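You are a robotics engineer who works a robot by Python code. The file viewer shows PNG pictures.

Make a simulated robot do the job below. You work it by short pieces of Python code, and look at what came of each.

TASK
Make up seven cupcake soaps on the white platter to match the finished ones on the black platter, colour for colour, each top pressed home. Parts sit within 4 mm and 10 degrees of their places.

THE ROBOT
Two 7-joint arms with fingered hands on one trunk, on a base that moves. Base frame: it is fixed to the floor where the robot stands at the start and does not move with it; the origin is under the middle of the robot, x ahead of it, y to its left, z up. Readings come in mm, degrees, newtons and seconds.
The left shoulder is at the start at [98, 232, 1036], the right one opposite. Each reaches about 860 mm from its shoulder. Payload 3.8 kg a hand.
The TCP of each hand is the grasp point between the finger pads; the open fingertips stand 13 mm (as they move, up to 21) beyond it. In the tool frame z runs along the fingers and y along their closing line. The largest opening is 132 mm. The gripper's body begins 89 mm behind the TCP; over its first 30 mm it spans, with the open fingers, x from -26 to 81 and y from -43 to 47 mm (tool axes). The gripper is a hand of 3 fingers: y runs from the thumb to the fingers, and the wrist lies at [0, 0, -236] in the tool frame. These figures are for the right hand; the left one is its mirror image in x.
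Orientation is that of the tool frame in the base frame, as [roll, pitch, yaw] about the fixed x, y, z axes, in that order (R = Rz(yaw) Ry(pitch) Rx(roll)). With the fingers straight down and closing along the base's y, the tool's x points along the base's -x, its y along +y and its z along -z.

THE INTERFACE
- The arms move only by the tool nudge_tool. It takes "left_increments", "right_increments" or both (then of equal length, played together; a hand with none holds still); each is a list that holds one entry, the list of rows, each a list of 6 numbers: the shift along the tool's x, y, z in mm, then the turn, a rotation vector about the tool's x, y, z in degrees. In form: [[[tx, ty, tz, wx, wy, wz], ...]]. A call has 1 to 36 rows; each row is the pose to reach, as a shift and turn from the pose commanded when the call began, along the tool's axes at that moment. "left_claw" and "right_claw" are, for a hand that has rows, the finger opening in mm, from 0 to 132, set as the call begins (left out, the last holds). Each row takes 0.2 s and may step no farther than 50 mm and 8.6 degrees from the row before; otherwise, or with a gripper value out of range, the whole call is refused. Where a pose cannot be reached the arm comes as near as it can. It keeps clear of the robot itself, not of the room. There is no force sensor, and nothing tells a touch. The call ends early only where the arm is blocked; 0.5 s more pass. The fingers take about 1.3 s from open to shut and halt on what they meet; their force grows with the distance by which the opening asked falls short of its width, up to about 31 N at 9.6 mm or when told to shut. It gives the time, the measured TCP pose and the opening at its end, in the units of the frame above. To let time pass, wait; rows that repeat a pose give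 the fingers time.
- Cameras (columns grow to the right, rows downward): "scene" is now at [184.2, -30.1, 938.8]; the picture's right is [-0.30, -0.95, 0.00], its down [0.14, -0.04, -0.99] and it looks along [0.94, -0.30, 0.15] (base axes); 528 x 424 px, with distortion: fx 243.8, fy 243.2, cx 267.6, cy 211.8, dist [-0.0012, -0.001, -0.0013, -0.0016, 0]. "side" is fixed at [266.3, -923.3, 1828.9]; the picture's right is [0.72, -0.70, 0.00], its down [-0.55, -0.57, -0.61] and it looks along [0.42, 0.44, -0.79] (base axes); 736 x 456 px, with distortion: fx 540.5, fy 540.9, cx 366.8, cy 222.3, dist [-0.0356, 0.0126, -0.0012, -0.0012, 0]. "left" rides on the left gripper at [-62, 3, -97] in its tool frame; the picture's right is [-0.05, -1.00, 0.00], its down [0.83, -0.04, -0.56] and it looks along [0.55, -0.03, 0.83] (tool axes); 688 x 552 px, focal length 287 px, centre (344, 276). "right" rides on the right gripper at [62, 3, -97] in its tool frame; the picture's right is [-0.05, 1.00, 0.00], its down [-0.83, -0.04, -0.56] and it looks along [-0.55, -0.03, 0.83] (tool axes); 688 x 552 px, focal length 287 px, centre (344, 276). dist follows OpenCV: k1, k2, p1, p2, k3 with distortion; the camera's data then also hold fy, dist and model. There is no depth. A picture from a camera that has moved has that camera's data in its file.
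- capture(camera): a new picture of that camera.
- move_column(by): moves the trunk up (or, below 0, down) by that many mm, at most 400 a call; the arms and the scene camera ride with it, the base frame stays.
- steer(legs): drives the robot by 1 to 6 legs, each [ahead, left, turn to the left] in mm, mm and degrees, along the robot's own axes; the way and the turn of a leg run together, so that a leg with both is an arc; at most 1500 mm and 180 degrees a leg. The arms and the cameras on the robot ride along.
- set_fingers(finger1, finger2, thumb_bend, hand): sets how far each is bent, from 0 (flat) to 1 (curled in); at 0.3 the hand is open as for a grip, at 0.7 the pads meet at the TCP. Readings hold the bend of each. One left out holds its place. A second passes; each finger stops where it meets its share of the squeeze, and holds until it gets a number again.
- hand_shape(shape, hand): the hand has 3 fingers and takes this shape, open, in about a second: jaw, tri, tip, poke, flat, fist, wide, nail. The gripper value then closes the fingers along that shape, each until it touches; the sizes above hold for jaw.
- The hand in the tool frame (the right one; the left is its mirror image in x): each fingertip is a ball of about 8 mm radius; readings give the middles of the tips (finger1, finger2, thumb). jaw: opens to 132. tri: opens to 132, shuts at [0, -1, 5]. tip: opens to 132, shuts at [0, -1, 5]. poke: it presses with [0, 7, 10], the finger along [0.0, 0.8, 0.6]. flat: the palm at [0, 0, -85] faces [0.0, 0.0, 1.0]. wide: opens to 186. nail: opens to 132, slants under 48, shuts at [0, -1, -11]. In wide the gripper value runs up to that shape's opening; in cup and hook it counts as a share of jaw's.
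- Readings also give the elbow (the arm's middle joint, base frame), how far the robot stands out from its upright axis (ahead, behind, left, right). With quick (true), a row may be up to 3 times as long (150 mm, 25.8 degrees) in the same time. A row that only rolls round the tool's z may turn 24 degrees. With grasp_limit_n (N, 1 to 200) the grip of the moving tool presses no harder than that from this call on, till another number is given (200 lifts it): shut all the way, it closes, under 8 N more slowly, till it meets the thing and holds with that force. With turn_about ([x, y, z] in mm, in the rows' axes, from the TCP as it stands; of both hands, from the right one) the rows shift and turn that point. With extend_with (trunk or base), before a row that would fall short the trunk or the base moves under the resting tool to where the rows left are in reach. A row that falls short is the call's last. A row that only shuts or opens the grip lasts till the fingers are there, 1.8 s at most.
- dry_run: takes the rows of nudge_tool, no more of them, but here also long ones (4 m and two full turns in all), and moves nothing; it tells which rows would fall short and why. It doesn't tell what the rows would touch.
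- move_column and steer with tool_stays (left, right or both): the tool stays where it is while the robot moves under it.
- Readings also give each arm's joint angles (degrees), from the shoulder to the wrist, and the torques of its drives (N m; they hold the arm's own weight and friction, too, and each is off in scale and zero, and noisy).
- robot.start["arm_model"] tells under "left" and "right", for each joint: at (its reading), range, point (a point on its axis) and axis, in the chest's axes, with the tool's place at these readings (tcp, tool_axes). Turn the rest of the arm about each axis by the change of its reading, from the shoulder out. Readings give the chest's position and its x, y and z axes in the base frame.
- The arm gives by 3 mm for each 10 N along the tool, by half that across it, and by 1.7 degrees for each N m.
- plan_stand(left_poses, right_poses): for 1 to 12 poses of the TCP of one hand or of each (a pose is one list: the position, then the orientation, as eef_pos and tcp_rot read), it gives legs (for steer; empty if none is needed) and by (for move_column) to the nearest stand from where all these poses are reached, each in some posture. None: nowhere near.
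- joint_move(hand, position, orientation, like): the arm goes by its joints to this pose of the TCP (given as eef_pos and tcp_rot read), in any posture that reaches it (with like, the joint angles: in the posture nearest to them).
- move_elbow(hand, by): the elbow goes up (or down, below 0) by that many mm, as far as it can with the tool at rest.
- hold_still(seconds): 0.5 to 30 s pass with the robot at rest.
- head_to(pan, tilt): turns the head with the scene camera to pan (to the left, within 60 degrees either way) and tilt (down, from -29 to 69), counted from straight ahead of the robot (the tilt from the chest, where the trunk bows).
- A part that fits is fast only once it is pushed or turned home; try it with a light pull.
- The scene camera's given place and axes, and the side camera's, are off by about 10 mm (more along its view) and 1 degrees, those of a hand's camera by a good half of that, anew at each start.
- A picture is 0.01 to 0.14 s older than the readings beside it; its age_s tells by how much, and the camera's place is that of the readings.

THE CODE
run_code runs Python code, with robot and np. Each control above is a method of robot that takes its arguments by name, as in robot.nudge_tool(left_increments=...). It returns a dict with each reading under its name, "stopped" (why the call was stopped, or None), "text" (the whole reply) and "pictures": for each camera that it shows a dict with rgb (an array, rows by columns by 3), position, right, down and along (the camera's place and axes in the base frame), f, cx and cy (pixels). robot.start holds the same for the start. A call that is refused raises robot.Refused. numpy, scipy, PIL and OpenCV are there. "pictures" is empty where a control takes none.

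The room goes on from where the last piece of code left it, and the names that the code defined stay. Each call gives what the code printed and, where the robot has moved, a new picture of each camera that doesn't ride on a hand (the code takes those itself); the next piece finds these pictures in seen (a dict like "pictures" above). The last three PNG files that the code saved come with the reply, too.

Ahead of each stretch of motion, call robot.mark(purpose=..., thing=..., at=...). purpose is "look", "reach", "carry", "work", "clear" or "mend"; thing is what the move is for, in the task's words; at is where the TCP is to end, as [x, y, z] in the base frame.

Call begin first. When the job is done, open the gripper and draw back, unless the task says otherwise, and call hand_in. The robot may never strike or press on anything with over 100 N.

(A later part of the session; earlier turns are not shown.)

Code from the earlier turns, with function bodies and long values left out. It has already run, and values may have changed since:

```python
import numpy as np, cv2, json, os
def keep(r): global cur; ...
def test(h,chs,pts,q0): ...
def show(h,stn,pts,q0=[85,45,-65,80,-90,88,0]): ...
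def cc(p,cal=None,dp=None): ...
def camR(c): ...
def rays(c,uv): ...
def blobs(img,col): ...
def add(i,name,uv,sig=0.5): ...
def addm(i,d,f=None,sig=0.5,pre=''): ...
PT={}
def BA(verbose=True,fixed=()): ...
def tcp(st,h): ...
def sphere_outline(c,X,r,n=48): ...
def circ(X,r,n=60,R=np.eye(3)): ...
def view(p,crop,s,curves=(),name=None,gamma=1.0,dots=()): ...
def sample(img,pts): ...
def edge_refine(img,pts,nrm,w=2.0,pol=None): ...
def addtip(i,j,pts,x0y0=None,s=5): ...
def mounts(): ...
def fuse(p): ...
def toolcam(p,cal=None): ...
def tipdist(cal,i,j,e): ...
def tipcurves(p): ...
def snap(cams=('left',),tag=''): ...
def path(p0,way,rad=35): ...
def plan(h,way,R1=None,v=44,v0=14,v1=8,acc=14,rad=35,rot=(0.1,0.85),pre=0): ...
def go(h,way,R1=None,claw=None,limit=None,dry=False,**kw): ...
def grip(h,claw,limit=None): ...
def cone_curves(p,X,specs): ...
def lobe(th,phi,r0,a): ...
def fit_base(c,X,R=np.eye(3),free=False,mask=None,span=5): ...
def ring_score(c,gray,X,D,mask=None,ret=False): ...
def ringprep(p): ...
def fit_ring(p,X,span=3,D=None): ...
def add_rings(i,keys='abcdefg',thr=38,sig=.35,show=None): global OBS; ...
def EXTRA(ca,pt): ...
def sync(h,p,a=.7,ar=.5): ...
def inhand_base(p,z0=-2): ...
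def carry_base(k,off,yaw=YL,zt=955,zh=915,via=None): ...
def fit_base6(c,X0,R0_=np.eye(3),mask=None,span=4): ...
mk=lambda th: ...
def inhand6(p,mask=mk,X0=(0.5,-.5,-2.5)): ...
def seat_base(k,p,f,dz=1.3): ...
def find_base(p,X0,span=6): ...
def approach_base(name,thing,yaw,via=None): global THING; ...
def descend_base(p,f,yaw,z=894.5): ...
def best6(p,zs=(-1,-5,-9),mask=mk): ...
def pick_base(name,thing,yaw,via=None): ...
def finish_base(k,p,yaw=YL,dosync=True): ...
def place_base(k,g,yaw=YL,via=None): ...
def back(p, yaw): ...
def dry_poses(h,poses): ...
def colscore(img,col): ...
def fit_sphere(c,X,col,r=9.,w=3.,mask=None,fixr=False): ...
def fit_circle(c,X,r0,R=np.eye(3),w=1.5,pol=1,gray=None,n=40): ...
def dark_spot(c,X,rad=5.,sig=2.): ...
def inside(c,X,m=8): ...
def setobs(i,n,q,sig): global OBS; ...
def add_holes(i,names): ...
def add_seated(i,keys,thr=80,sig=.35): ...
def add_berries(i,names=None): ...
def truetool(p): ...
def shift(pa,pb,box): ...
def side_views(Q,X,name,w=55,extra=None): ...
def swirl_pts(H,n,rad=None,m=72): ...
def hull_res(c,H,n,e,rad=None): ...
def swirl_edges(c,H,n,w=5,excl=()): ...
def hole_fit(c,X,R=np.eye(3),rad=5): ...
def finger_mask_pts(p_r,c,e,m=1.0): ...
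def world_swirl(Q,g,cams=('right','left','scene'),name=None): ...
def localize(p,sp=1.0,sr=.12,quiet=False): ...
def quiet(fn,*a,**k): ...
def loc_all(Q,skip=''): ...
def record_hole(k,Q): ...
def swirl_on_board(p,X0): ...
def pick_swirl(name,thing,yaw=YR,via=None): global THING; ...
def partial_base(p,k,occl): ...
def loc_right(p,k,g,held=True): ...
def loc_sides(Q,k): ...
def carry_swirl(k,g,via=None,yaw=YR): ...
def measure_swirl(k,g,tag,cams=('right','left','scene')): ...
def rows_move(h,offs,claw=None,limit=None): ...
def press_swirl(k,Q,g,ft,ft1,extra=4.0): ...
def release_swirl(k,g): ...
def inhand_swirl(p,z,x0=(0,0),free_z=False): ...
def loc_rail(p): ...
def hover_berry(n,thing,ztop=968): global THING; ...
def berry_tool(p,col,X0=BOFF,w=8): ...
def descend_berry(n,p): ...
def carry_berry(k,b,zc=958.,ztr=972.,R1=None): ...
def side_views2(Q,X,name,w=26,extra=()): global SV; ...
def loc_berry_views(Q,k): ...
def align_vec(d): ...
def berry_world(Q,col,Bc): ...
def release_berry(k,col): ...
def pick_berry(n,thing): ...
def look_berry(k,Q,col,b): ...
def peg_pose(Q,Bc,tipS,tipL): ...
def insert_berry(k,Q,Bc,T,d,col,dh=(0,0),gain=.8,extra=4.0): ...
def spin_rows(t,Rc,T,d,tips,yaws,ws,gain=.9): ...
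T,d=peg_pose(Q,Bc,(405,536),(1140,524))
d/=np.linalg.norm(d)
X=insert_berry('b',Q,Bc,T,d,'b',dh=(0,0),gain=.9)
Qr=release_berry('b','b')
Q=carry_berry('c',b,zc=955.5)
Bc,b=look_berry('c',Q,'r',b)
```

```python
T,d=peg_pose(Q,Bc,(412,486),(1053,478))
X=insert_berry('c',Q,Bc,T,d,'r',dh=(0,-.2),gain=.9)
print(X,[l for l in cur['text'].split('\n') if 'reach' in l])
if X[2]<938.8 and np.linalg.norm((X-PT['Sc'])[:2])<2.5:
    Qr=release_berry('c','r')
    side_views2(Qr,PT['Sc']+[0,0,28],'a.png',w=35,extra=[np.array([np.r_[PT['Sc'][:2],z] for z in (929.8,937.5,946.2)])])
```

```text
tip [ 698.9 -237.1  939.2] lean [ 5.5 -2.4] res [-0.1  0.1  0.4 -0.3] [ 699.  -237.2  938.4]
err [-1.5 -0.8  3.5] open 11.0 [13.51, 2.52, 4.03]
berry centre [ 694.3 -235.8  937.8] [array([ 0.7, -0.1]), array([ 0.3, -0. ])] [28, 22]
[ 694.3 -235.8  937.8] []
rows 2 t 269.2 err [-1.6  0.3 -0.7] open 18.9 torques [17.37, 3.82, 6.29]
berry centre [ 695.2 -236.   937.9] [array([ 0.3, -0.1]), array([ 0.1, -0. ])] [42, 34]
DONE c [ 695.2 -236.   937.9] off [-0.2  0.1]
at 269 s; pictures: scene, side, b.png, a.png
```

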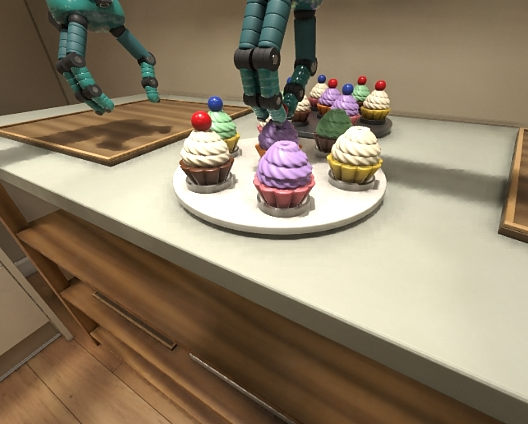

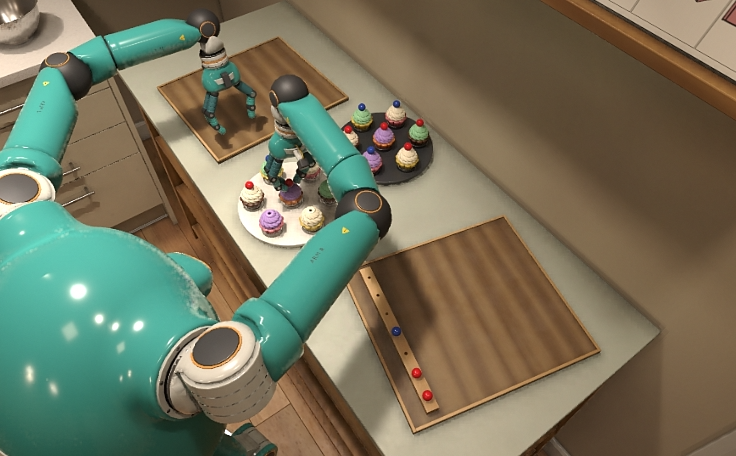

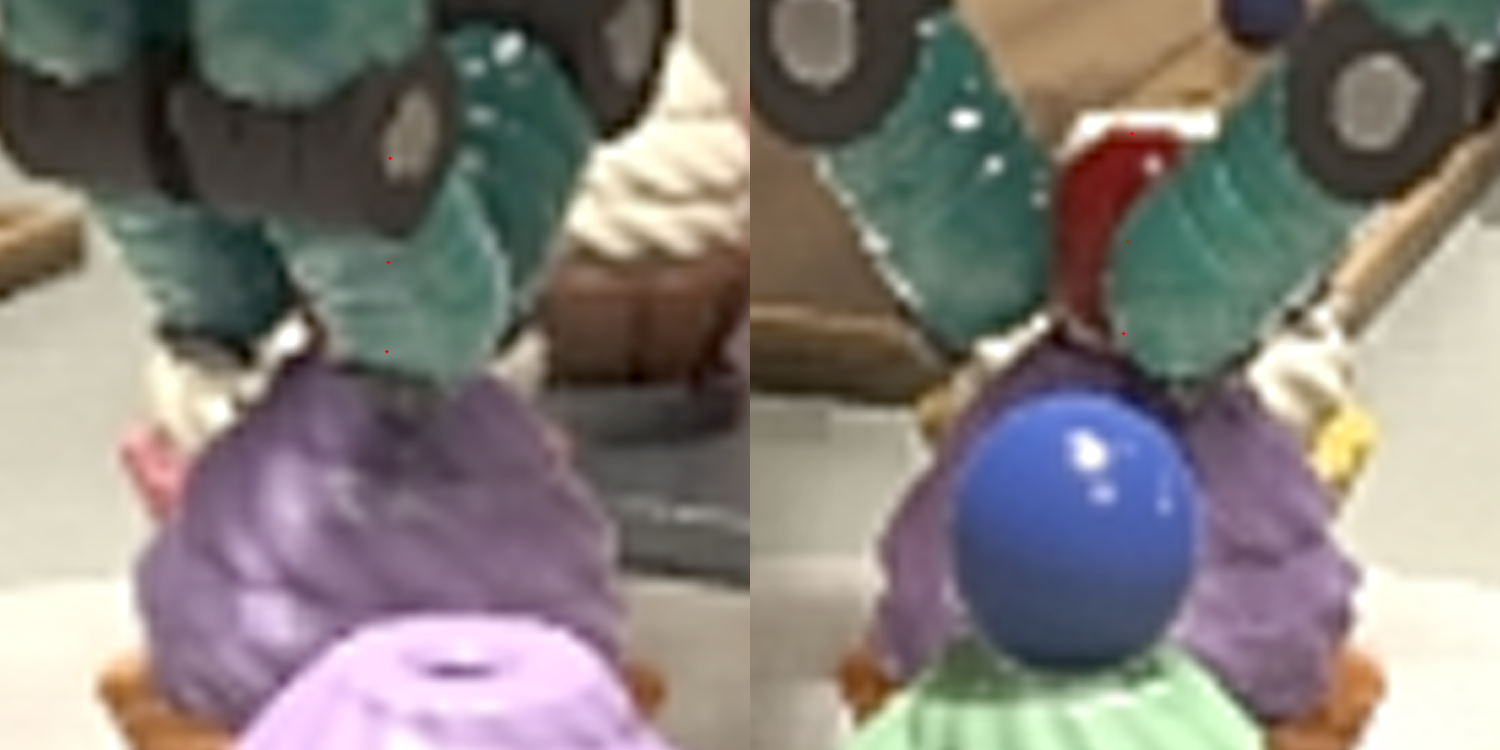

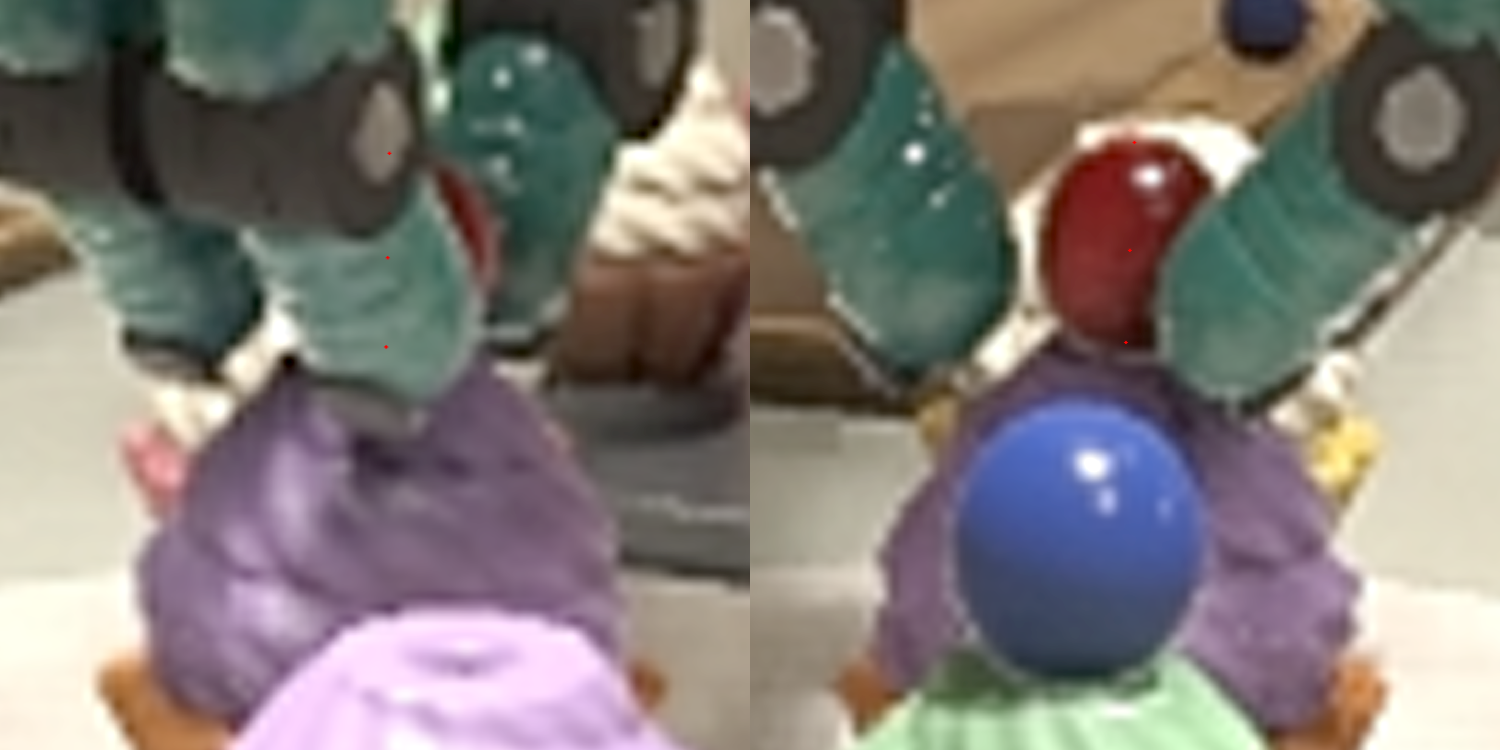

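```python
b=pick_berry('E4','blue berry')
Q=carry_berry('f',b,zc=955.5)
Bc,b=look_berry('f',Q,'b',b)
print(Bc,b)
```

```text
right 13 rows t 272.4 pos [ 626.8 -637.8  924.1] err [-1.6 -0.9 -0.9] rot err [ 0.05  0.19 -0.2 ] open 30.5
loc right [ 0.19 -0.35 -0.06  0.01  0.01  0.  ] [('E4', [0.0, -0.0])]
tool [ 627.1 -637.7  924. ] cmd [ 628.4 -636.9  925. ]
right 4 rows t 273.6 pos [ 630.9 -635.4  895.3] err [ 2.5  1.5 -0.3] rot err [-0.04  0.22 -0.2 ] open 30.5
loc right [ 0.11 -0.88 -0.05  0.02  0.   -0.  ] [('E4', [0.0, -0.0])]
berry by localisation [0.8 4.  4.3] [[12.2, 23.1, 5.1], [-12.2, 23.0, 5.0], [0.4, -23.0, 3.9]]
berry in tool: ray point [0.8 4.  4.3] by size [1.8 3.9 2.6] r 8.83 n 29
rows 4 t 274.9 err [0.8 0.8 0.8] open 11.5 torques [7.1, 8.59, 5.47]
berry in tool: ray point [0.9 2.3 5.6] by size [2.1 2.2 3.6] r 8.86 n 25
[[12.1, 14.4, 4.9], [-11.6, 11.9, 5.2], [-1.1, -13.6, 4.2]]
right 15 rows t 278.2 pos [ 617.6 -267.3  963.1] err [1.1 0.5 2. ] rot err [ 0.41 -0.01  0.3 ] open 11.0
berry in tool: ray point [0.9 3.3 5.5] by size [1.  3.3 5.5] r 8.71 n 24
berry centre [ 613.5 -267.9  955.8] [array([0.5, 0. ]), array([ 0.2, -0. ])] [22, 32]
by hand [ 613.5 -268.5  956.4] seat [ 614.  -268.1  899.1]
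[ 613.5 -267.9  955.8] [0.9 3.3 5.5]
at 278 s; pictures: scene, side, c.png, b.png, a.png
```

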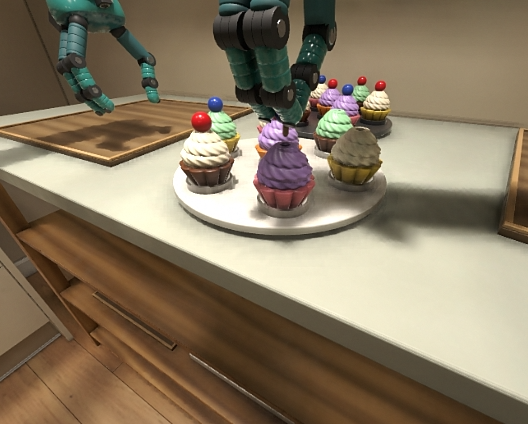

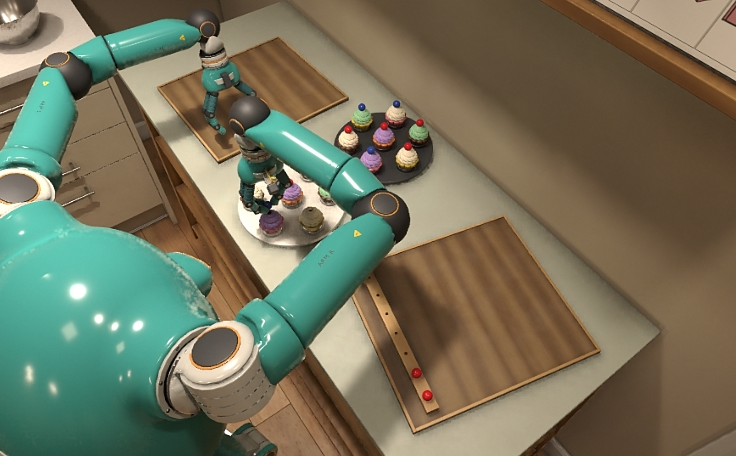

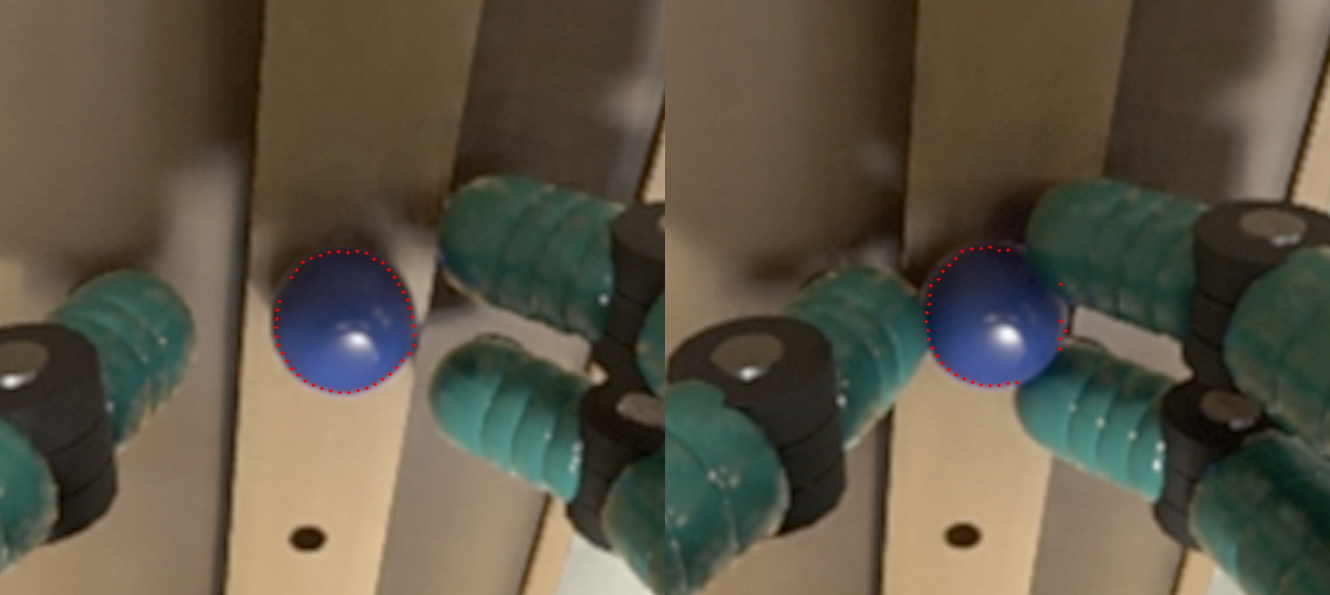

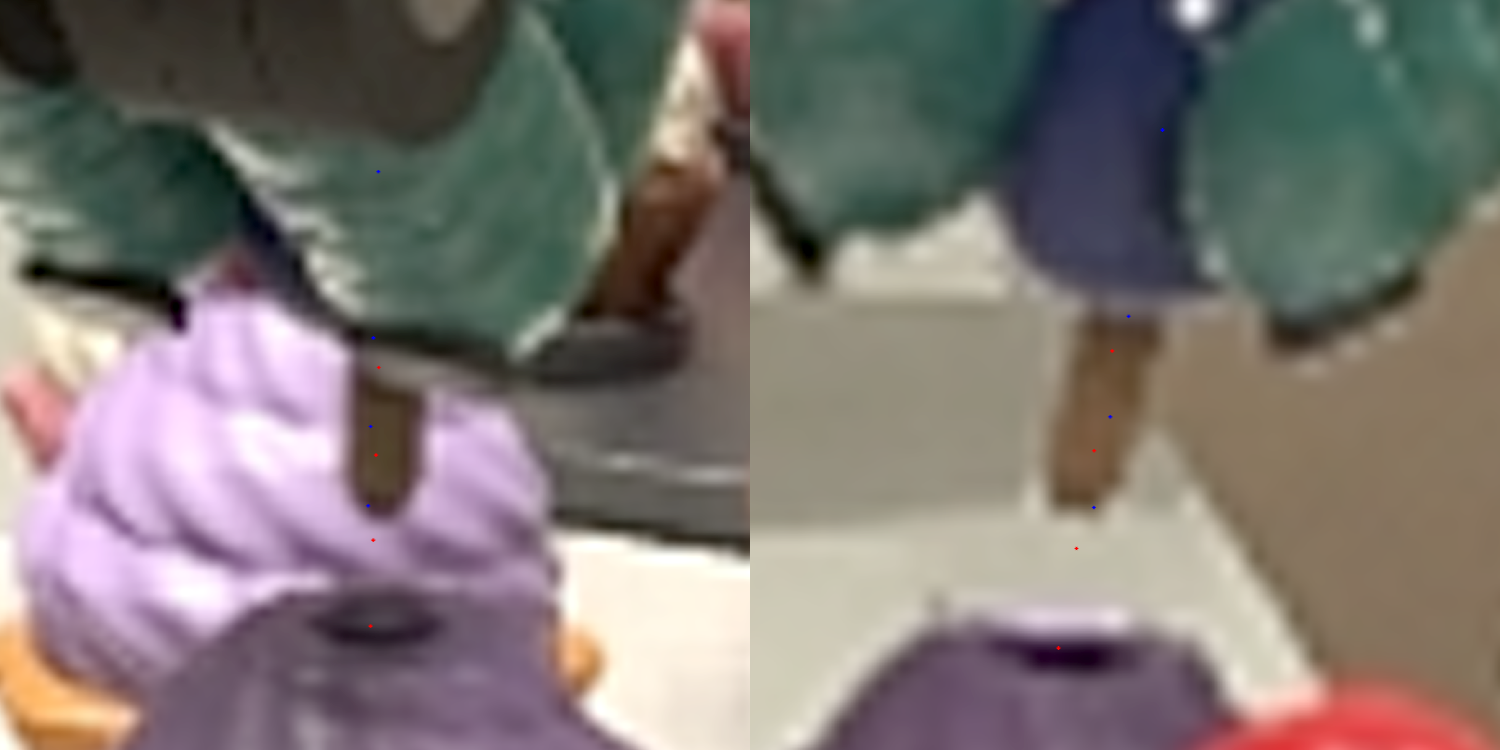

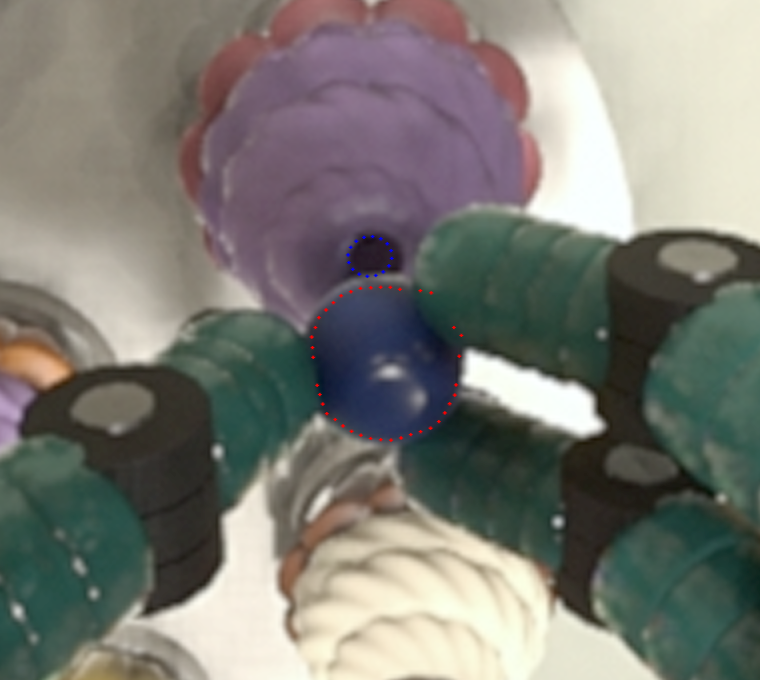

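```python
T,d=peg_pose(Q,Bc,(380,518),(1076,514))
X=insert_berry('f',Q,Bc,T,d,'b',dh=(-.35,-.5),gain=.9)
print(X,[l for l in cur['text'].split('\n') if 'reach' in l])
if X[2]<938.8 and np.linalg.norm((X-PT['Sf'])[:2])<2.5:
    Qr=release_berry('f','b')
    side_views2(Qr,PT['Sf']+[0,0,28],'a.png',w=35,extra=[np.array([np.r_[PT['Sf'][:2],z] for z in (929.8,937.5,946.2)])])
```

```text
tip [ 614.3 -268.4  937.5] lean [ 2.5 -1.6] res [-0.1 -0.1 -0.3 -0.1] [ 614.2 -268.6  936.5]
err [1.  2.3 3.2] open 10.3 [12.12, 2.57, 4.14]
berry centre [ 613.  -268.2  937.8] [array([0.5, 0. ]), array([ 0.2, -0. ])] [23, 31]
[ 613.  -268.2  937.8] []
rows 2 t 280.9 err [-0.8  2.9 -1. ] open 18.9 torques [14.91, 3.77, 6.43]
berry centre [ 613.5 -268.4  937.8] [array([0.4, 0. ]), array([ 0.2, -0. ])] [40, 37]
DONE f [ 613.5 -268.4  937.8] off [-0.6 -0.3]
at 281 s; pictures: scene, side, b.png, a.png
```

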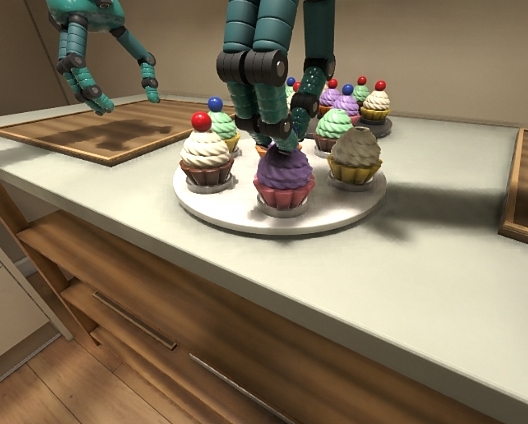

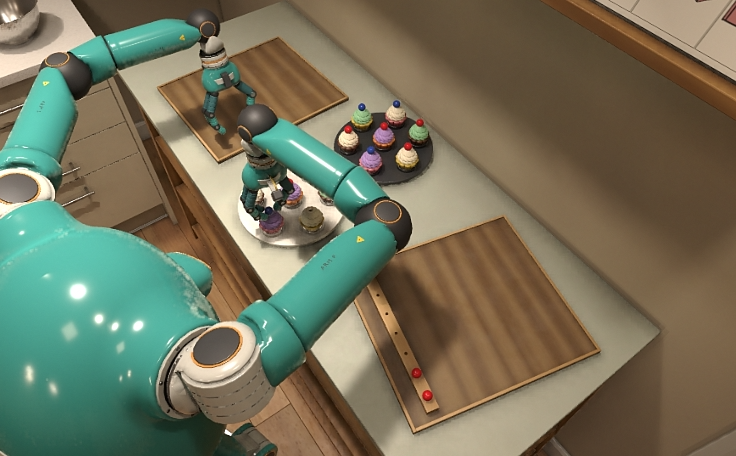

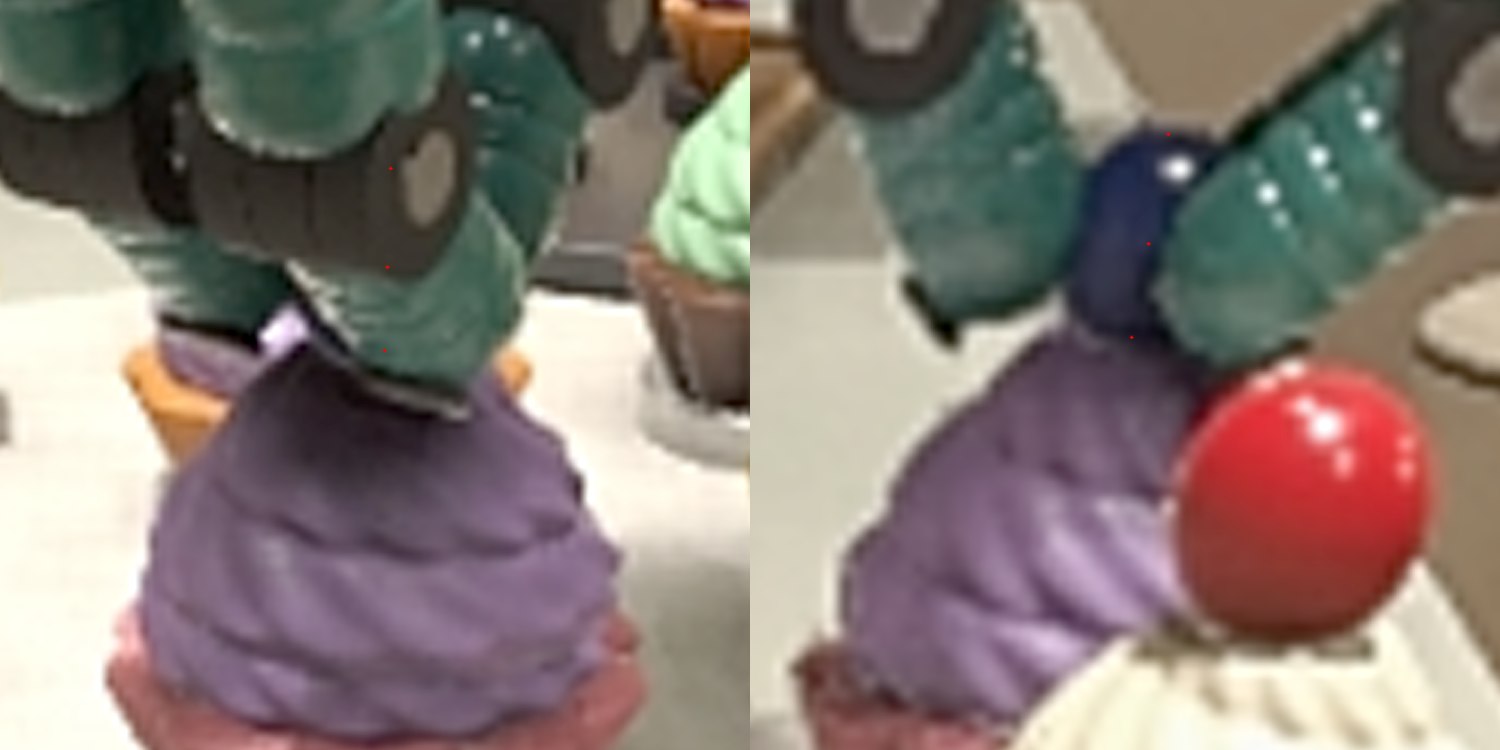

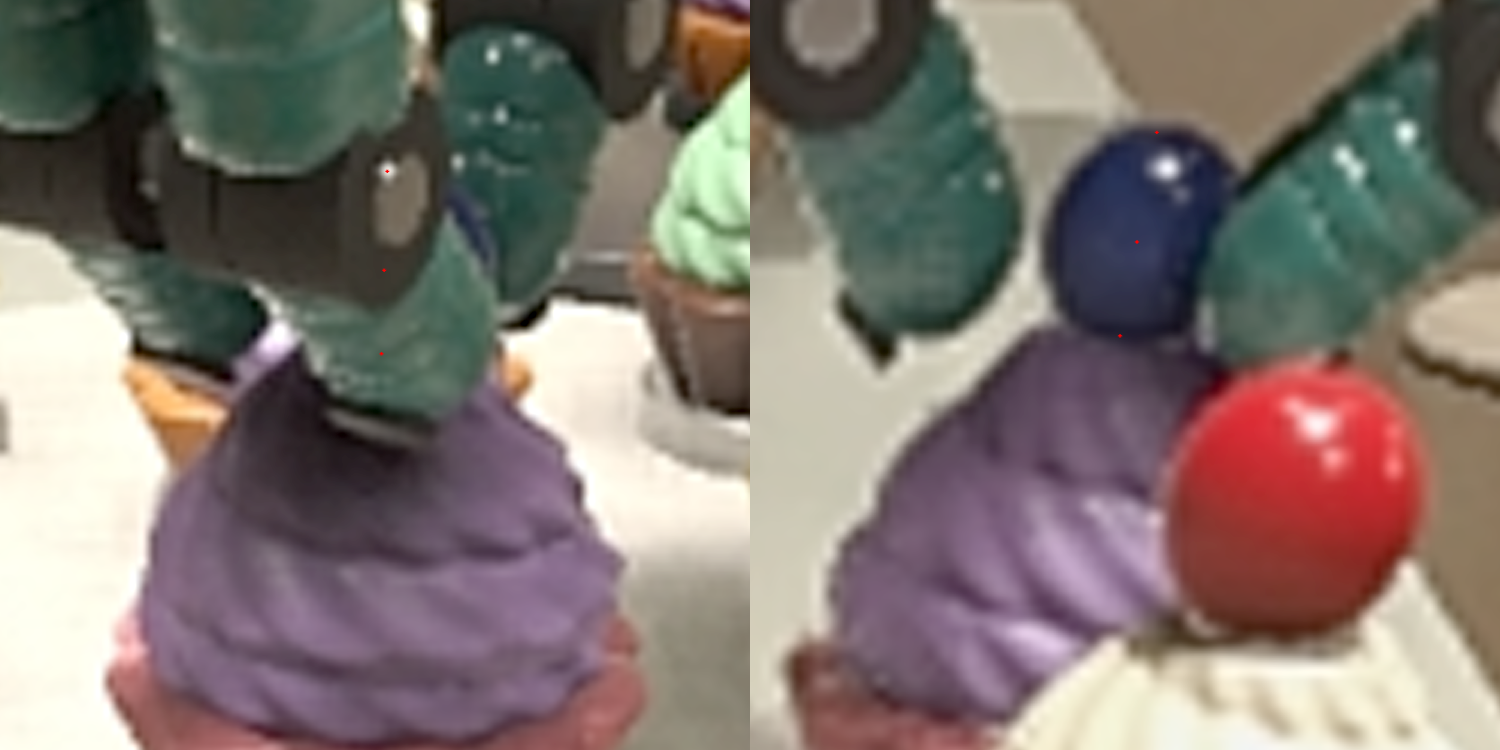

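```python
b=pick_berry('E6','red berry')
Q=carry_berry('d',b,zc=955.5)
Bc,b=look_berry('d',Q,'r',b)
print(Bc,b,cur['right_joint angles'])
```

```text
right 14 rows t 284.3 pos [ 594.8 -718.1  925.7] err [-0.2  2.3  0.7] rot err [0.44 0.09 0.2 ] open 30.2
loc right [-0.8  -0.93 -0.33  0.03 -0.01 -0.03] [('E6', [0.1, 0.0]), ('E7', [-0.1, -0.1])]
tool [ 594.8 -719.7  925.2] cmd [ 595.  -720.4  925. ]
right 4 rows t 285.4 pos [ 596.3 -719.2  895.9] err [1.3 1.2 0.4] rot err [0.03 0.1  0.2 ] open 30.2
loc right [ 0.46 -0.68  0.42  0.02  0.02 -0.01] [('E6', [0.1, -0.1]), ('E7', [-0.0, 0.1])]
berry by localisation [0.5 2.5 4.4] [[12.5, 23.3, 5.4], [-12.3, 23.5, 4.7], [0.0, -23.0, 3.9]]
berry in tool: ray point [0.5 2.5 4.4] by size [1.8 2.4 2.2] r 8.87 n 47
rows 4 t 287.0 err [0.8 0.4 0.7] open 10.4 torques [4.6, 10.11, 5.08]
berry in tool: ray point [0.2 5.1 5. ] by size [2.1 4.9 1.8] r 8.96 n 29
[[11.2, 17.2, 6.2], [-13.2, 14.5, 6.1], [-0.3, -10.7, 2.5]]
right 17 rows t 290.6 pos [ 771.1 -292.5  959.1] err [ 1.3 -0.7 -1.4] rot err [-0.05  0.22  0.2 ] open 10.4
berry in tool: ray point [0.3 4.4 5.1] by size [1.7 4.2 2.9] r 8.88 n 30
berry centre [ 766.6 -291.8  956. ] [array([-0.4,  0.2]), array([-0.2, -0. ])] [21, 21]
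by hand [ 766.7 -291.6  955. ] seat [ 764.9 -290.7  899.1]
[ 766.6 -291.8  956. ] [0.3 4.4 5.1] [102.2, 28.8, -63.6, 68.0, -94.8, 98.2, 85.4]
at 291 s; pictures: scene, side, c.png, b.png, a.png
```

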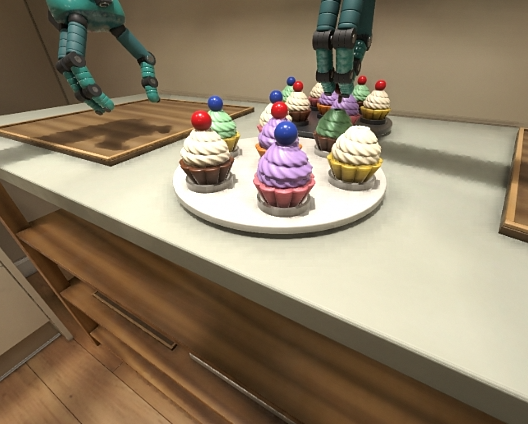

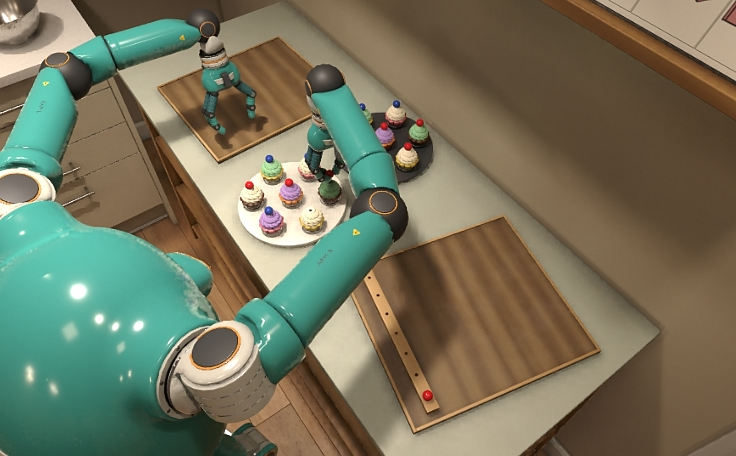

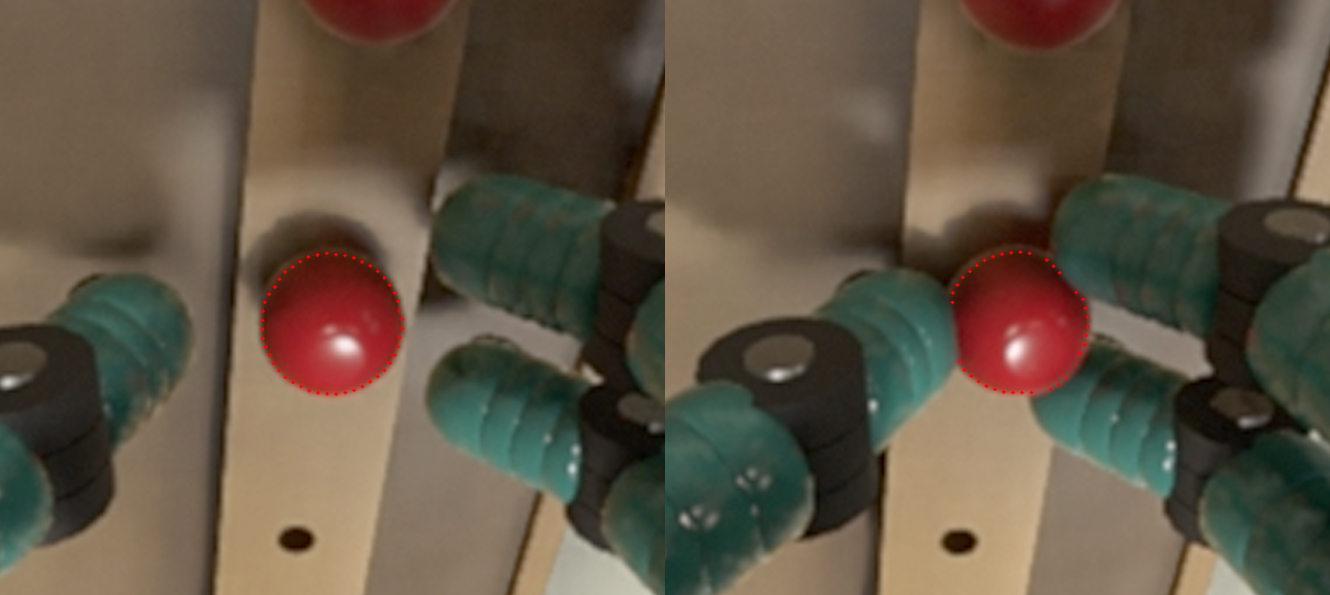

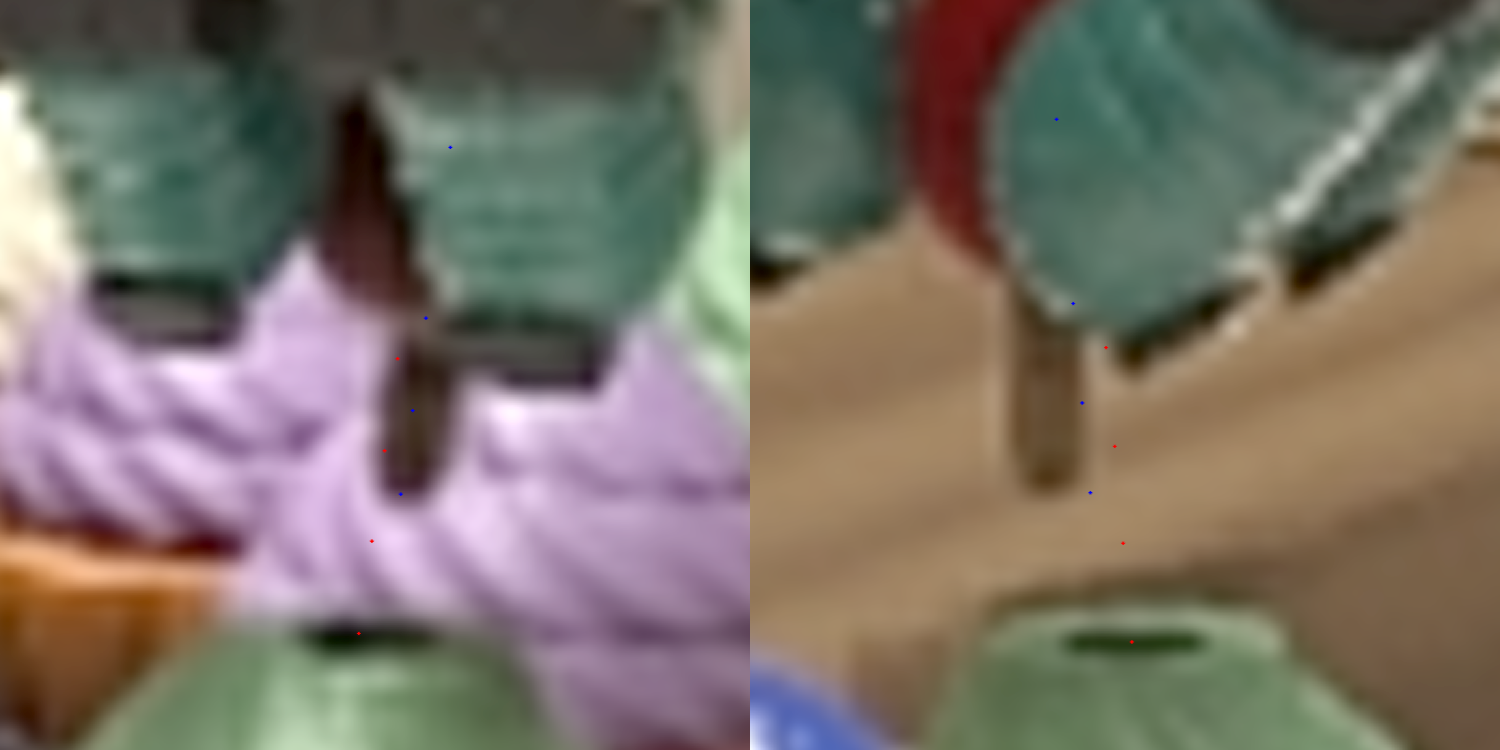

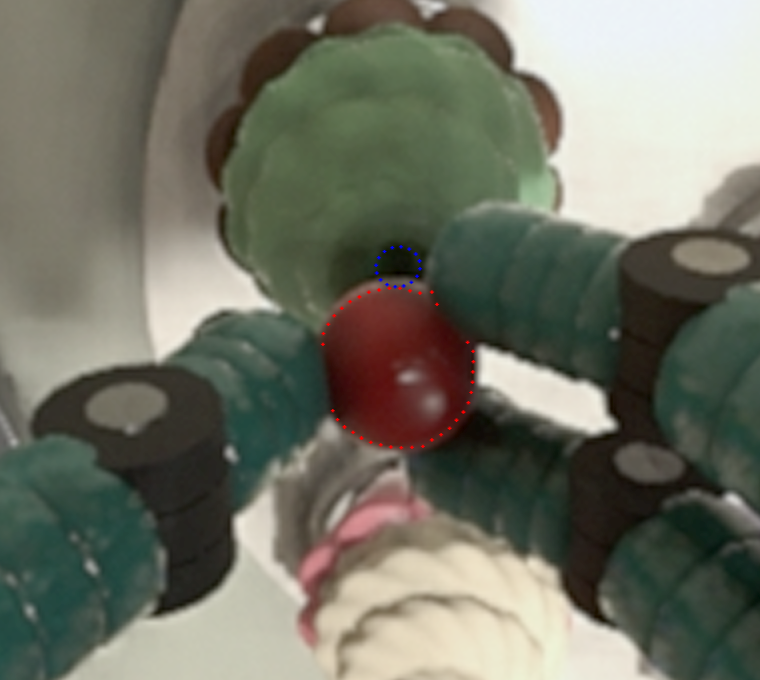

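```python
T,d=peg_pose(Q,Bc,(406,500),(1047,490))
X=insert_berry('d',Q,Bc,T,d,'r',dh=(-.1,-.5),gain=.9)
print(X,[l for l in cur['text'].split('\n') if 'reach' in l])
if X[2]<938.8 and np.linalg.norm((X-PT['Sd'])[:2])<2.5:
    Qr=release_berry('d','r')
    side_views2(Qr,PT['Sd']+[0,0,28],'a.png',w=35,extra=[np.array([np.r_[PT['Sd'][:2],z] for z in (929.8,937.5,946.2)])])
```

```text
tip [ 769.1 -292.   937.9] lean [ 7.8 -0.5] res [0.  0.2 0.9 0.1] [ 769.1 -292.   937.1]
err [-1.4  1.6  4.4] open 9.5 [12.42, 3.75, 3.32]
berry centre [ 764.  -290.6  937.4] [array([-0.1,  0. ]), array([-0., -0.])] [28, 19]
[ 764.  -290.6  937.4] []
rows 2 t 293.3 err [-0.6 -0.1 -1.3] open 18.0 torques [17.65, 5.19, 5.7]
berry centre [ 764.3 -291.3  938. ] [array([ 0.4, -0.2]), array([0.1, 0. ])] [45, 29]
DONE d [ 764.3 -291.3  938. ] off [-0.6 -0.7]
at 293 s; pictures: scene, side, b.png, a.png
```

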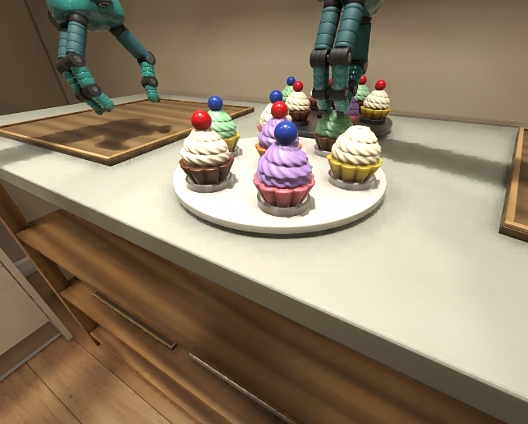

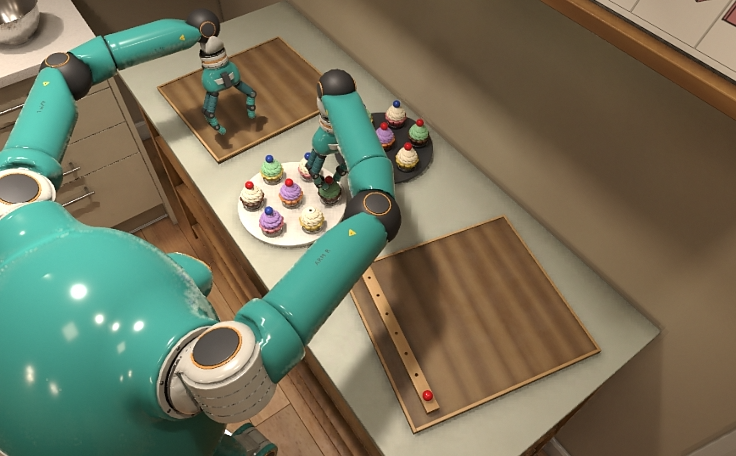

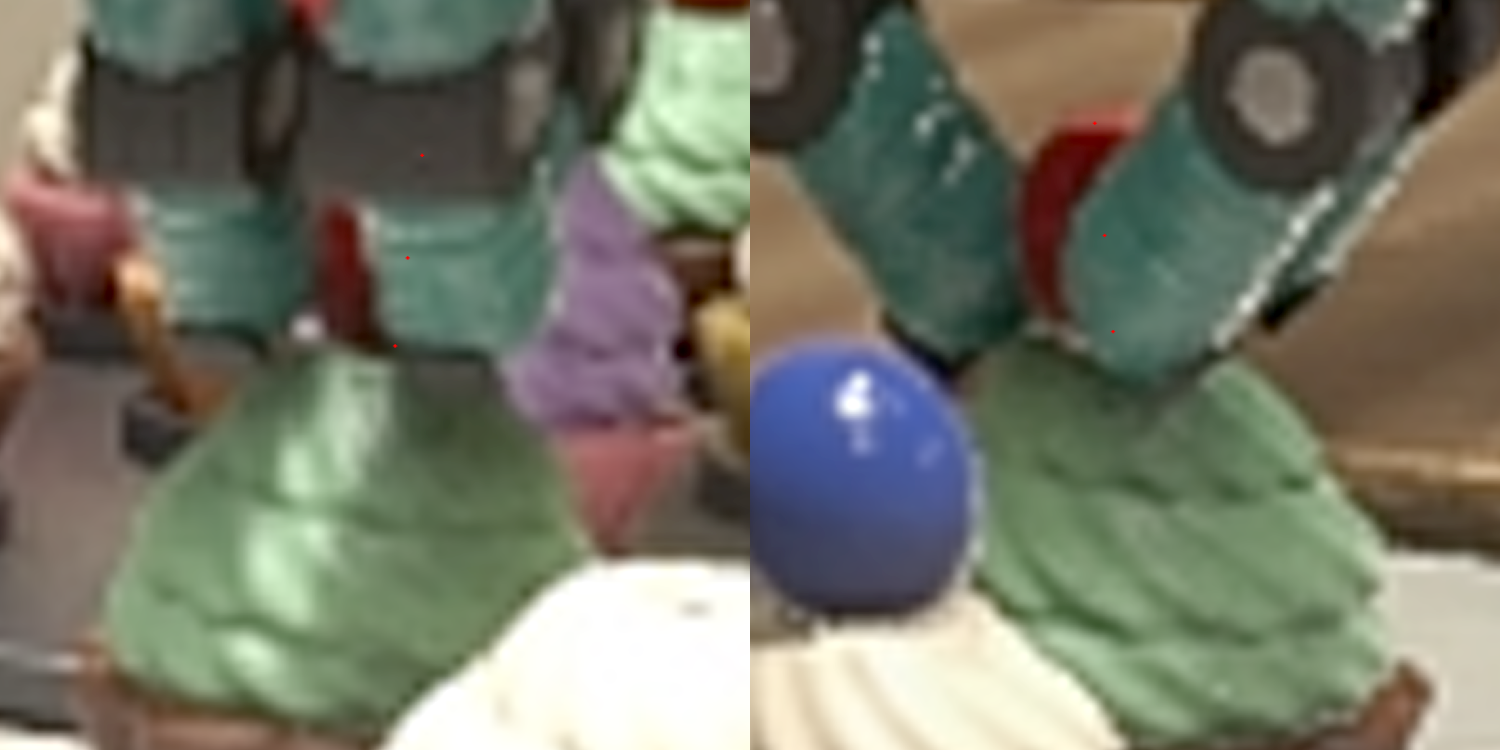

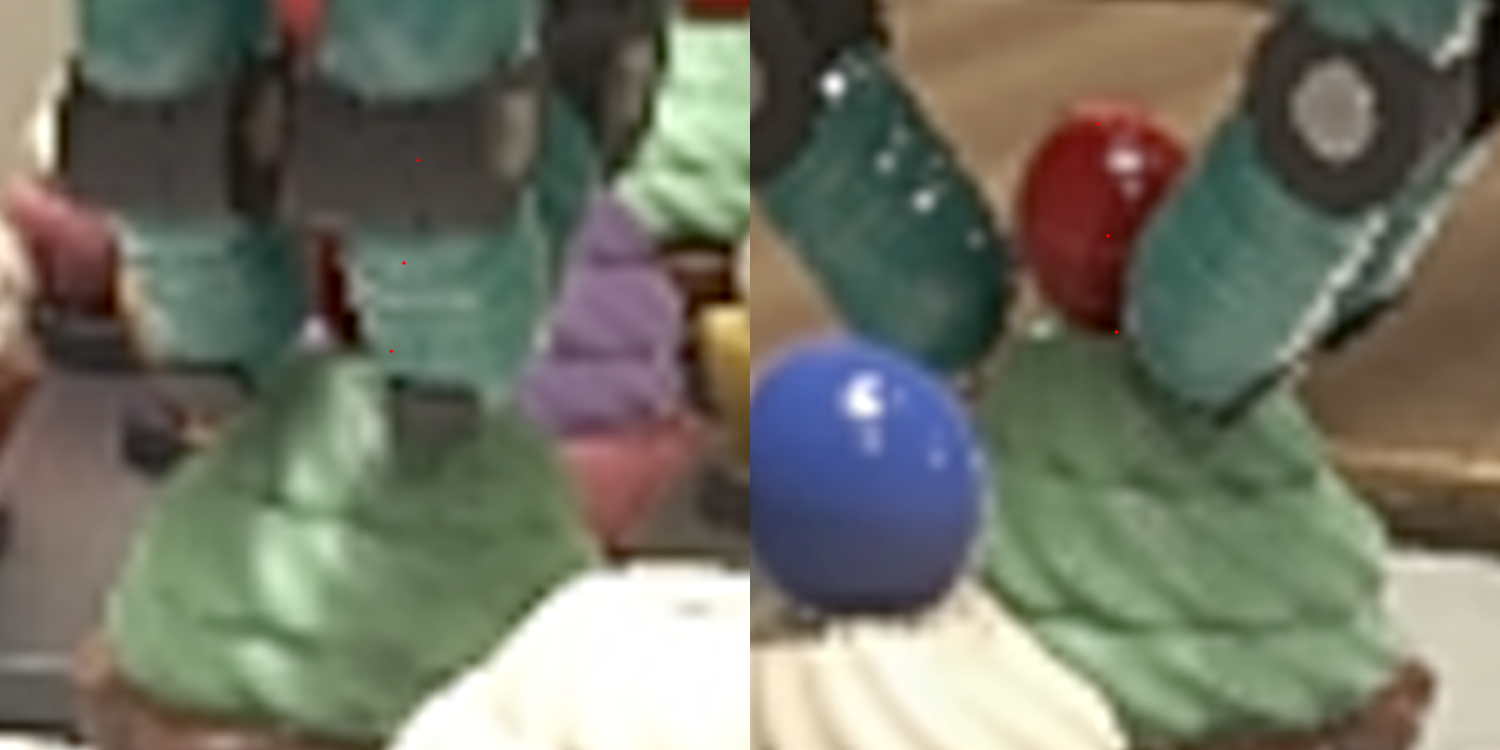

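```python
b=pick_berry('E7','red berry')
Q=carry_berry('e',b,zc=955.5)
Bc,b=look_berry('e',Q,'r',b)
print(Bc,b,cur['right_joint angles'])
```

```text
right 16 rows t 296.9 pos [ 578.6 -761.8  927.5] err [0.2 0.4 2.5] rot err [ 0.14 -0.24 -0.  ] open 29.2
loc right [ 0.96 -0.47 -0.11  0.02  0.03  0.  ] [('E7', [0.1, -0.0])]
tool [ 577.4 -761.1  927.1] cmd [ 578.4 -762.2  925. ]
right 5 rows t 298.2 pos [ 579.  -762.4  894.8] err [ 0.6 -0.2 -0.7] rot err [ 0.07 -0.12 -0.  ] open 29.2
loc right [ 0.38 -0.6  -0.05  0.02  0.01 -0.  ] [('E7', [0.0, -0.0])]
berry by localisation [-0.5  2.5  4.3] [[11.5, 23.7, 4.6], [-12.1, 23.1, 5.3], [-0.1, -23.9, 4.2]]
berry in tool: ray point [-0.5  2.5  4.3] by size [1.1 2.4 1.8] r 8.91 n 48
rows 4 t 299.8 err [ 0.6  1.2 -0. ] open 10.8 torques [3.82, 9.08, 5.45]
berry in tool: ray point [0.7 5.2 5.3] by size [2.4 5.  2.4] r 8.93 n 30
[[11.7, 17.2, 4.7], [-11.8, 15.0, 6.4], [0.3, -11.0, 2.4]]
right 17 rows t 303.5 pos [ 689.9 -324.   959.8] err [ 1.8 -0.2 -1. ] rot err [-0.26  0.17  0.1 ] open 9.7
berry in tool: ray point [0.9 4.3 5.5] by size [1.6 4.2 4.4] r 8.78 n 27
berry centre [ 684.1 -324.1  955.8] [array([ 0.8, -0.1]), array([0.3, 0. ])] [29, 23]
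by hand [ 684.4 -324.9  957.1] seat [ 682.9 -323.1  899. ]
[ 684.1 -324.1  955.8] [0.9 4.3 5.5] [96.8, 37.2, -61.8, 94.4, -92.3, 99.8, 102.3]
at 304 s; pictures: scene, side, c.png, b.png, a.png
```

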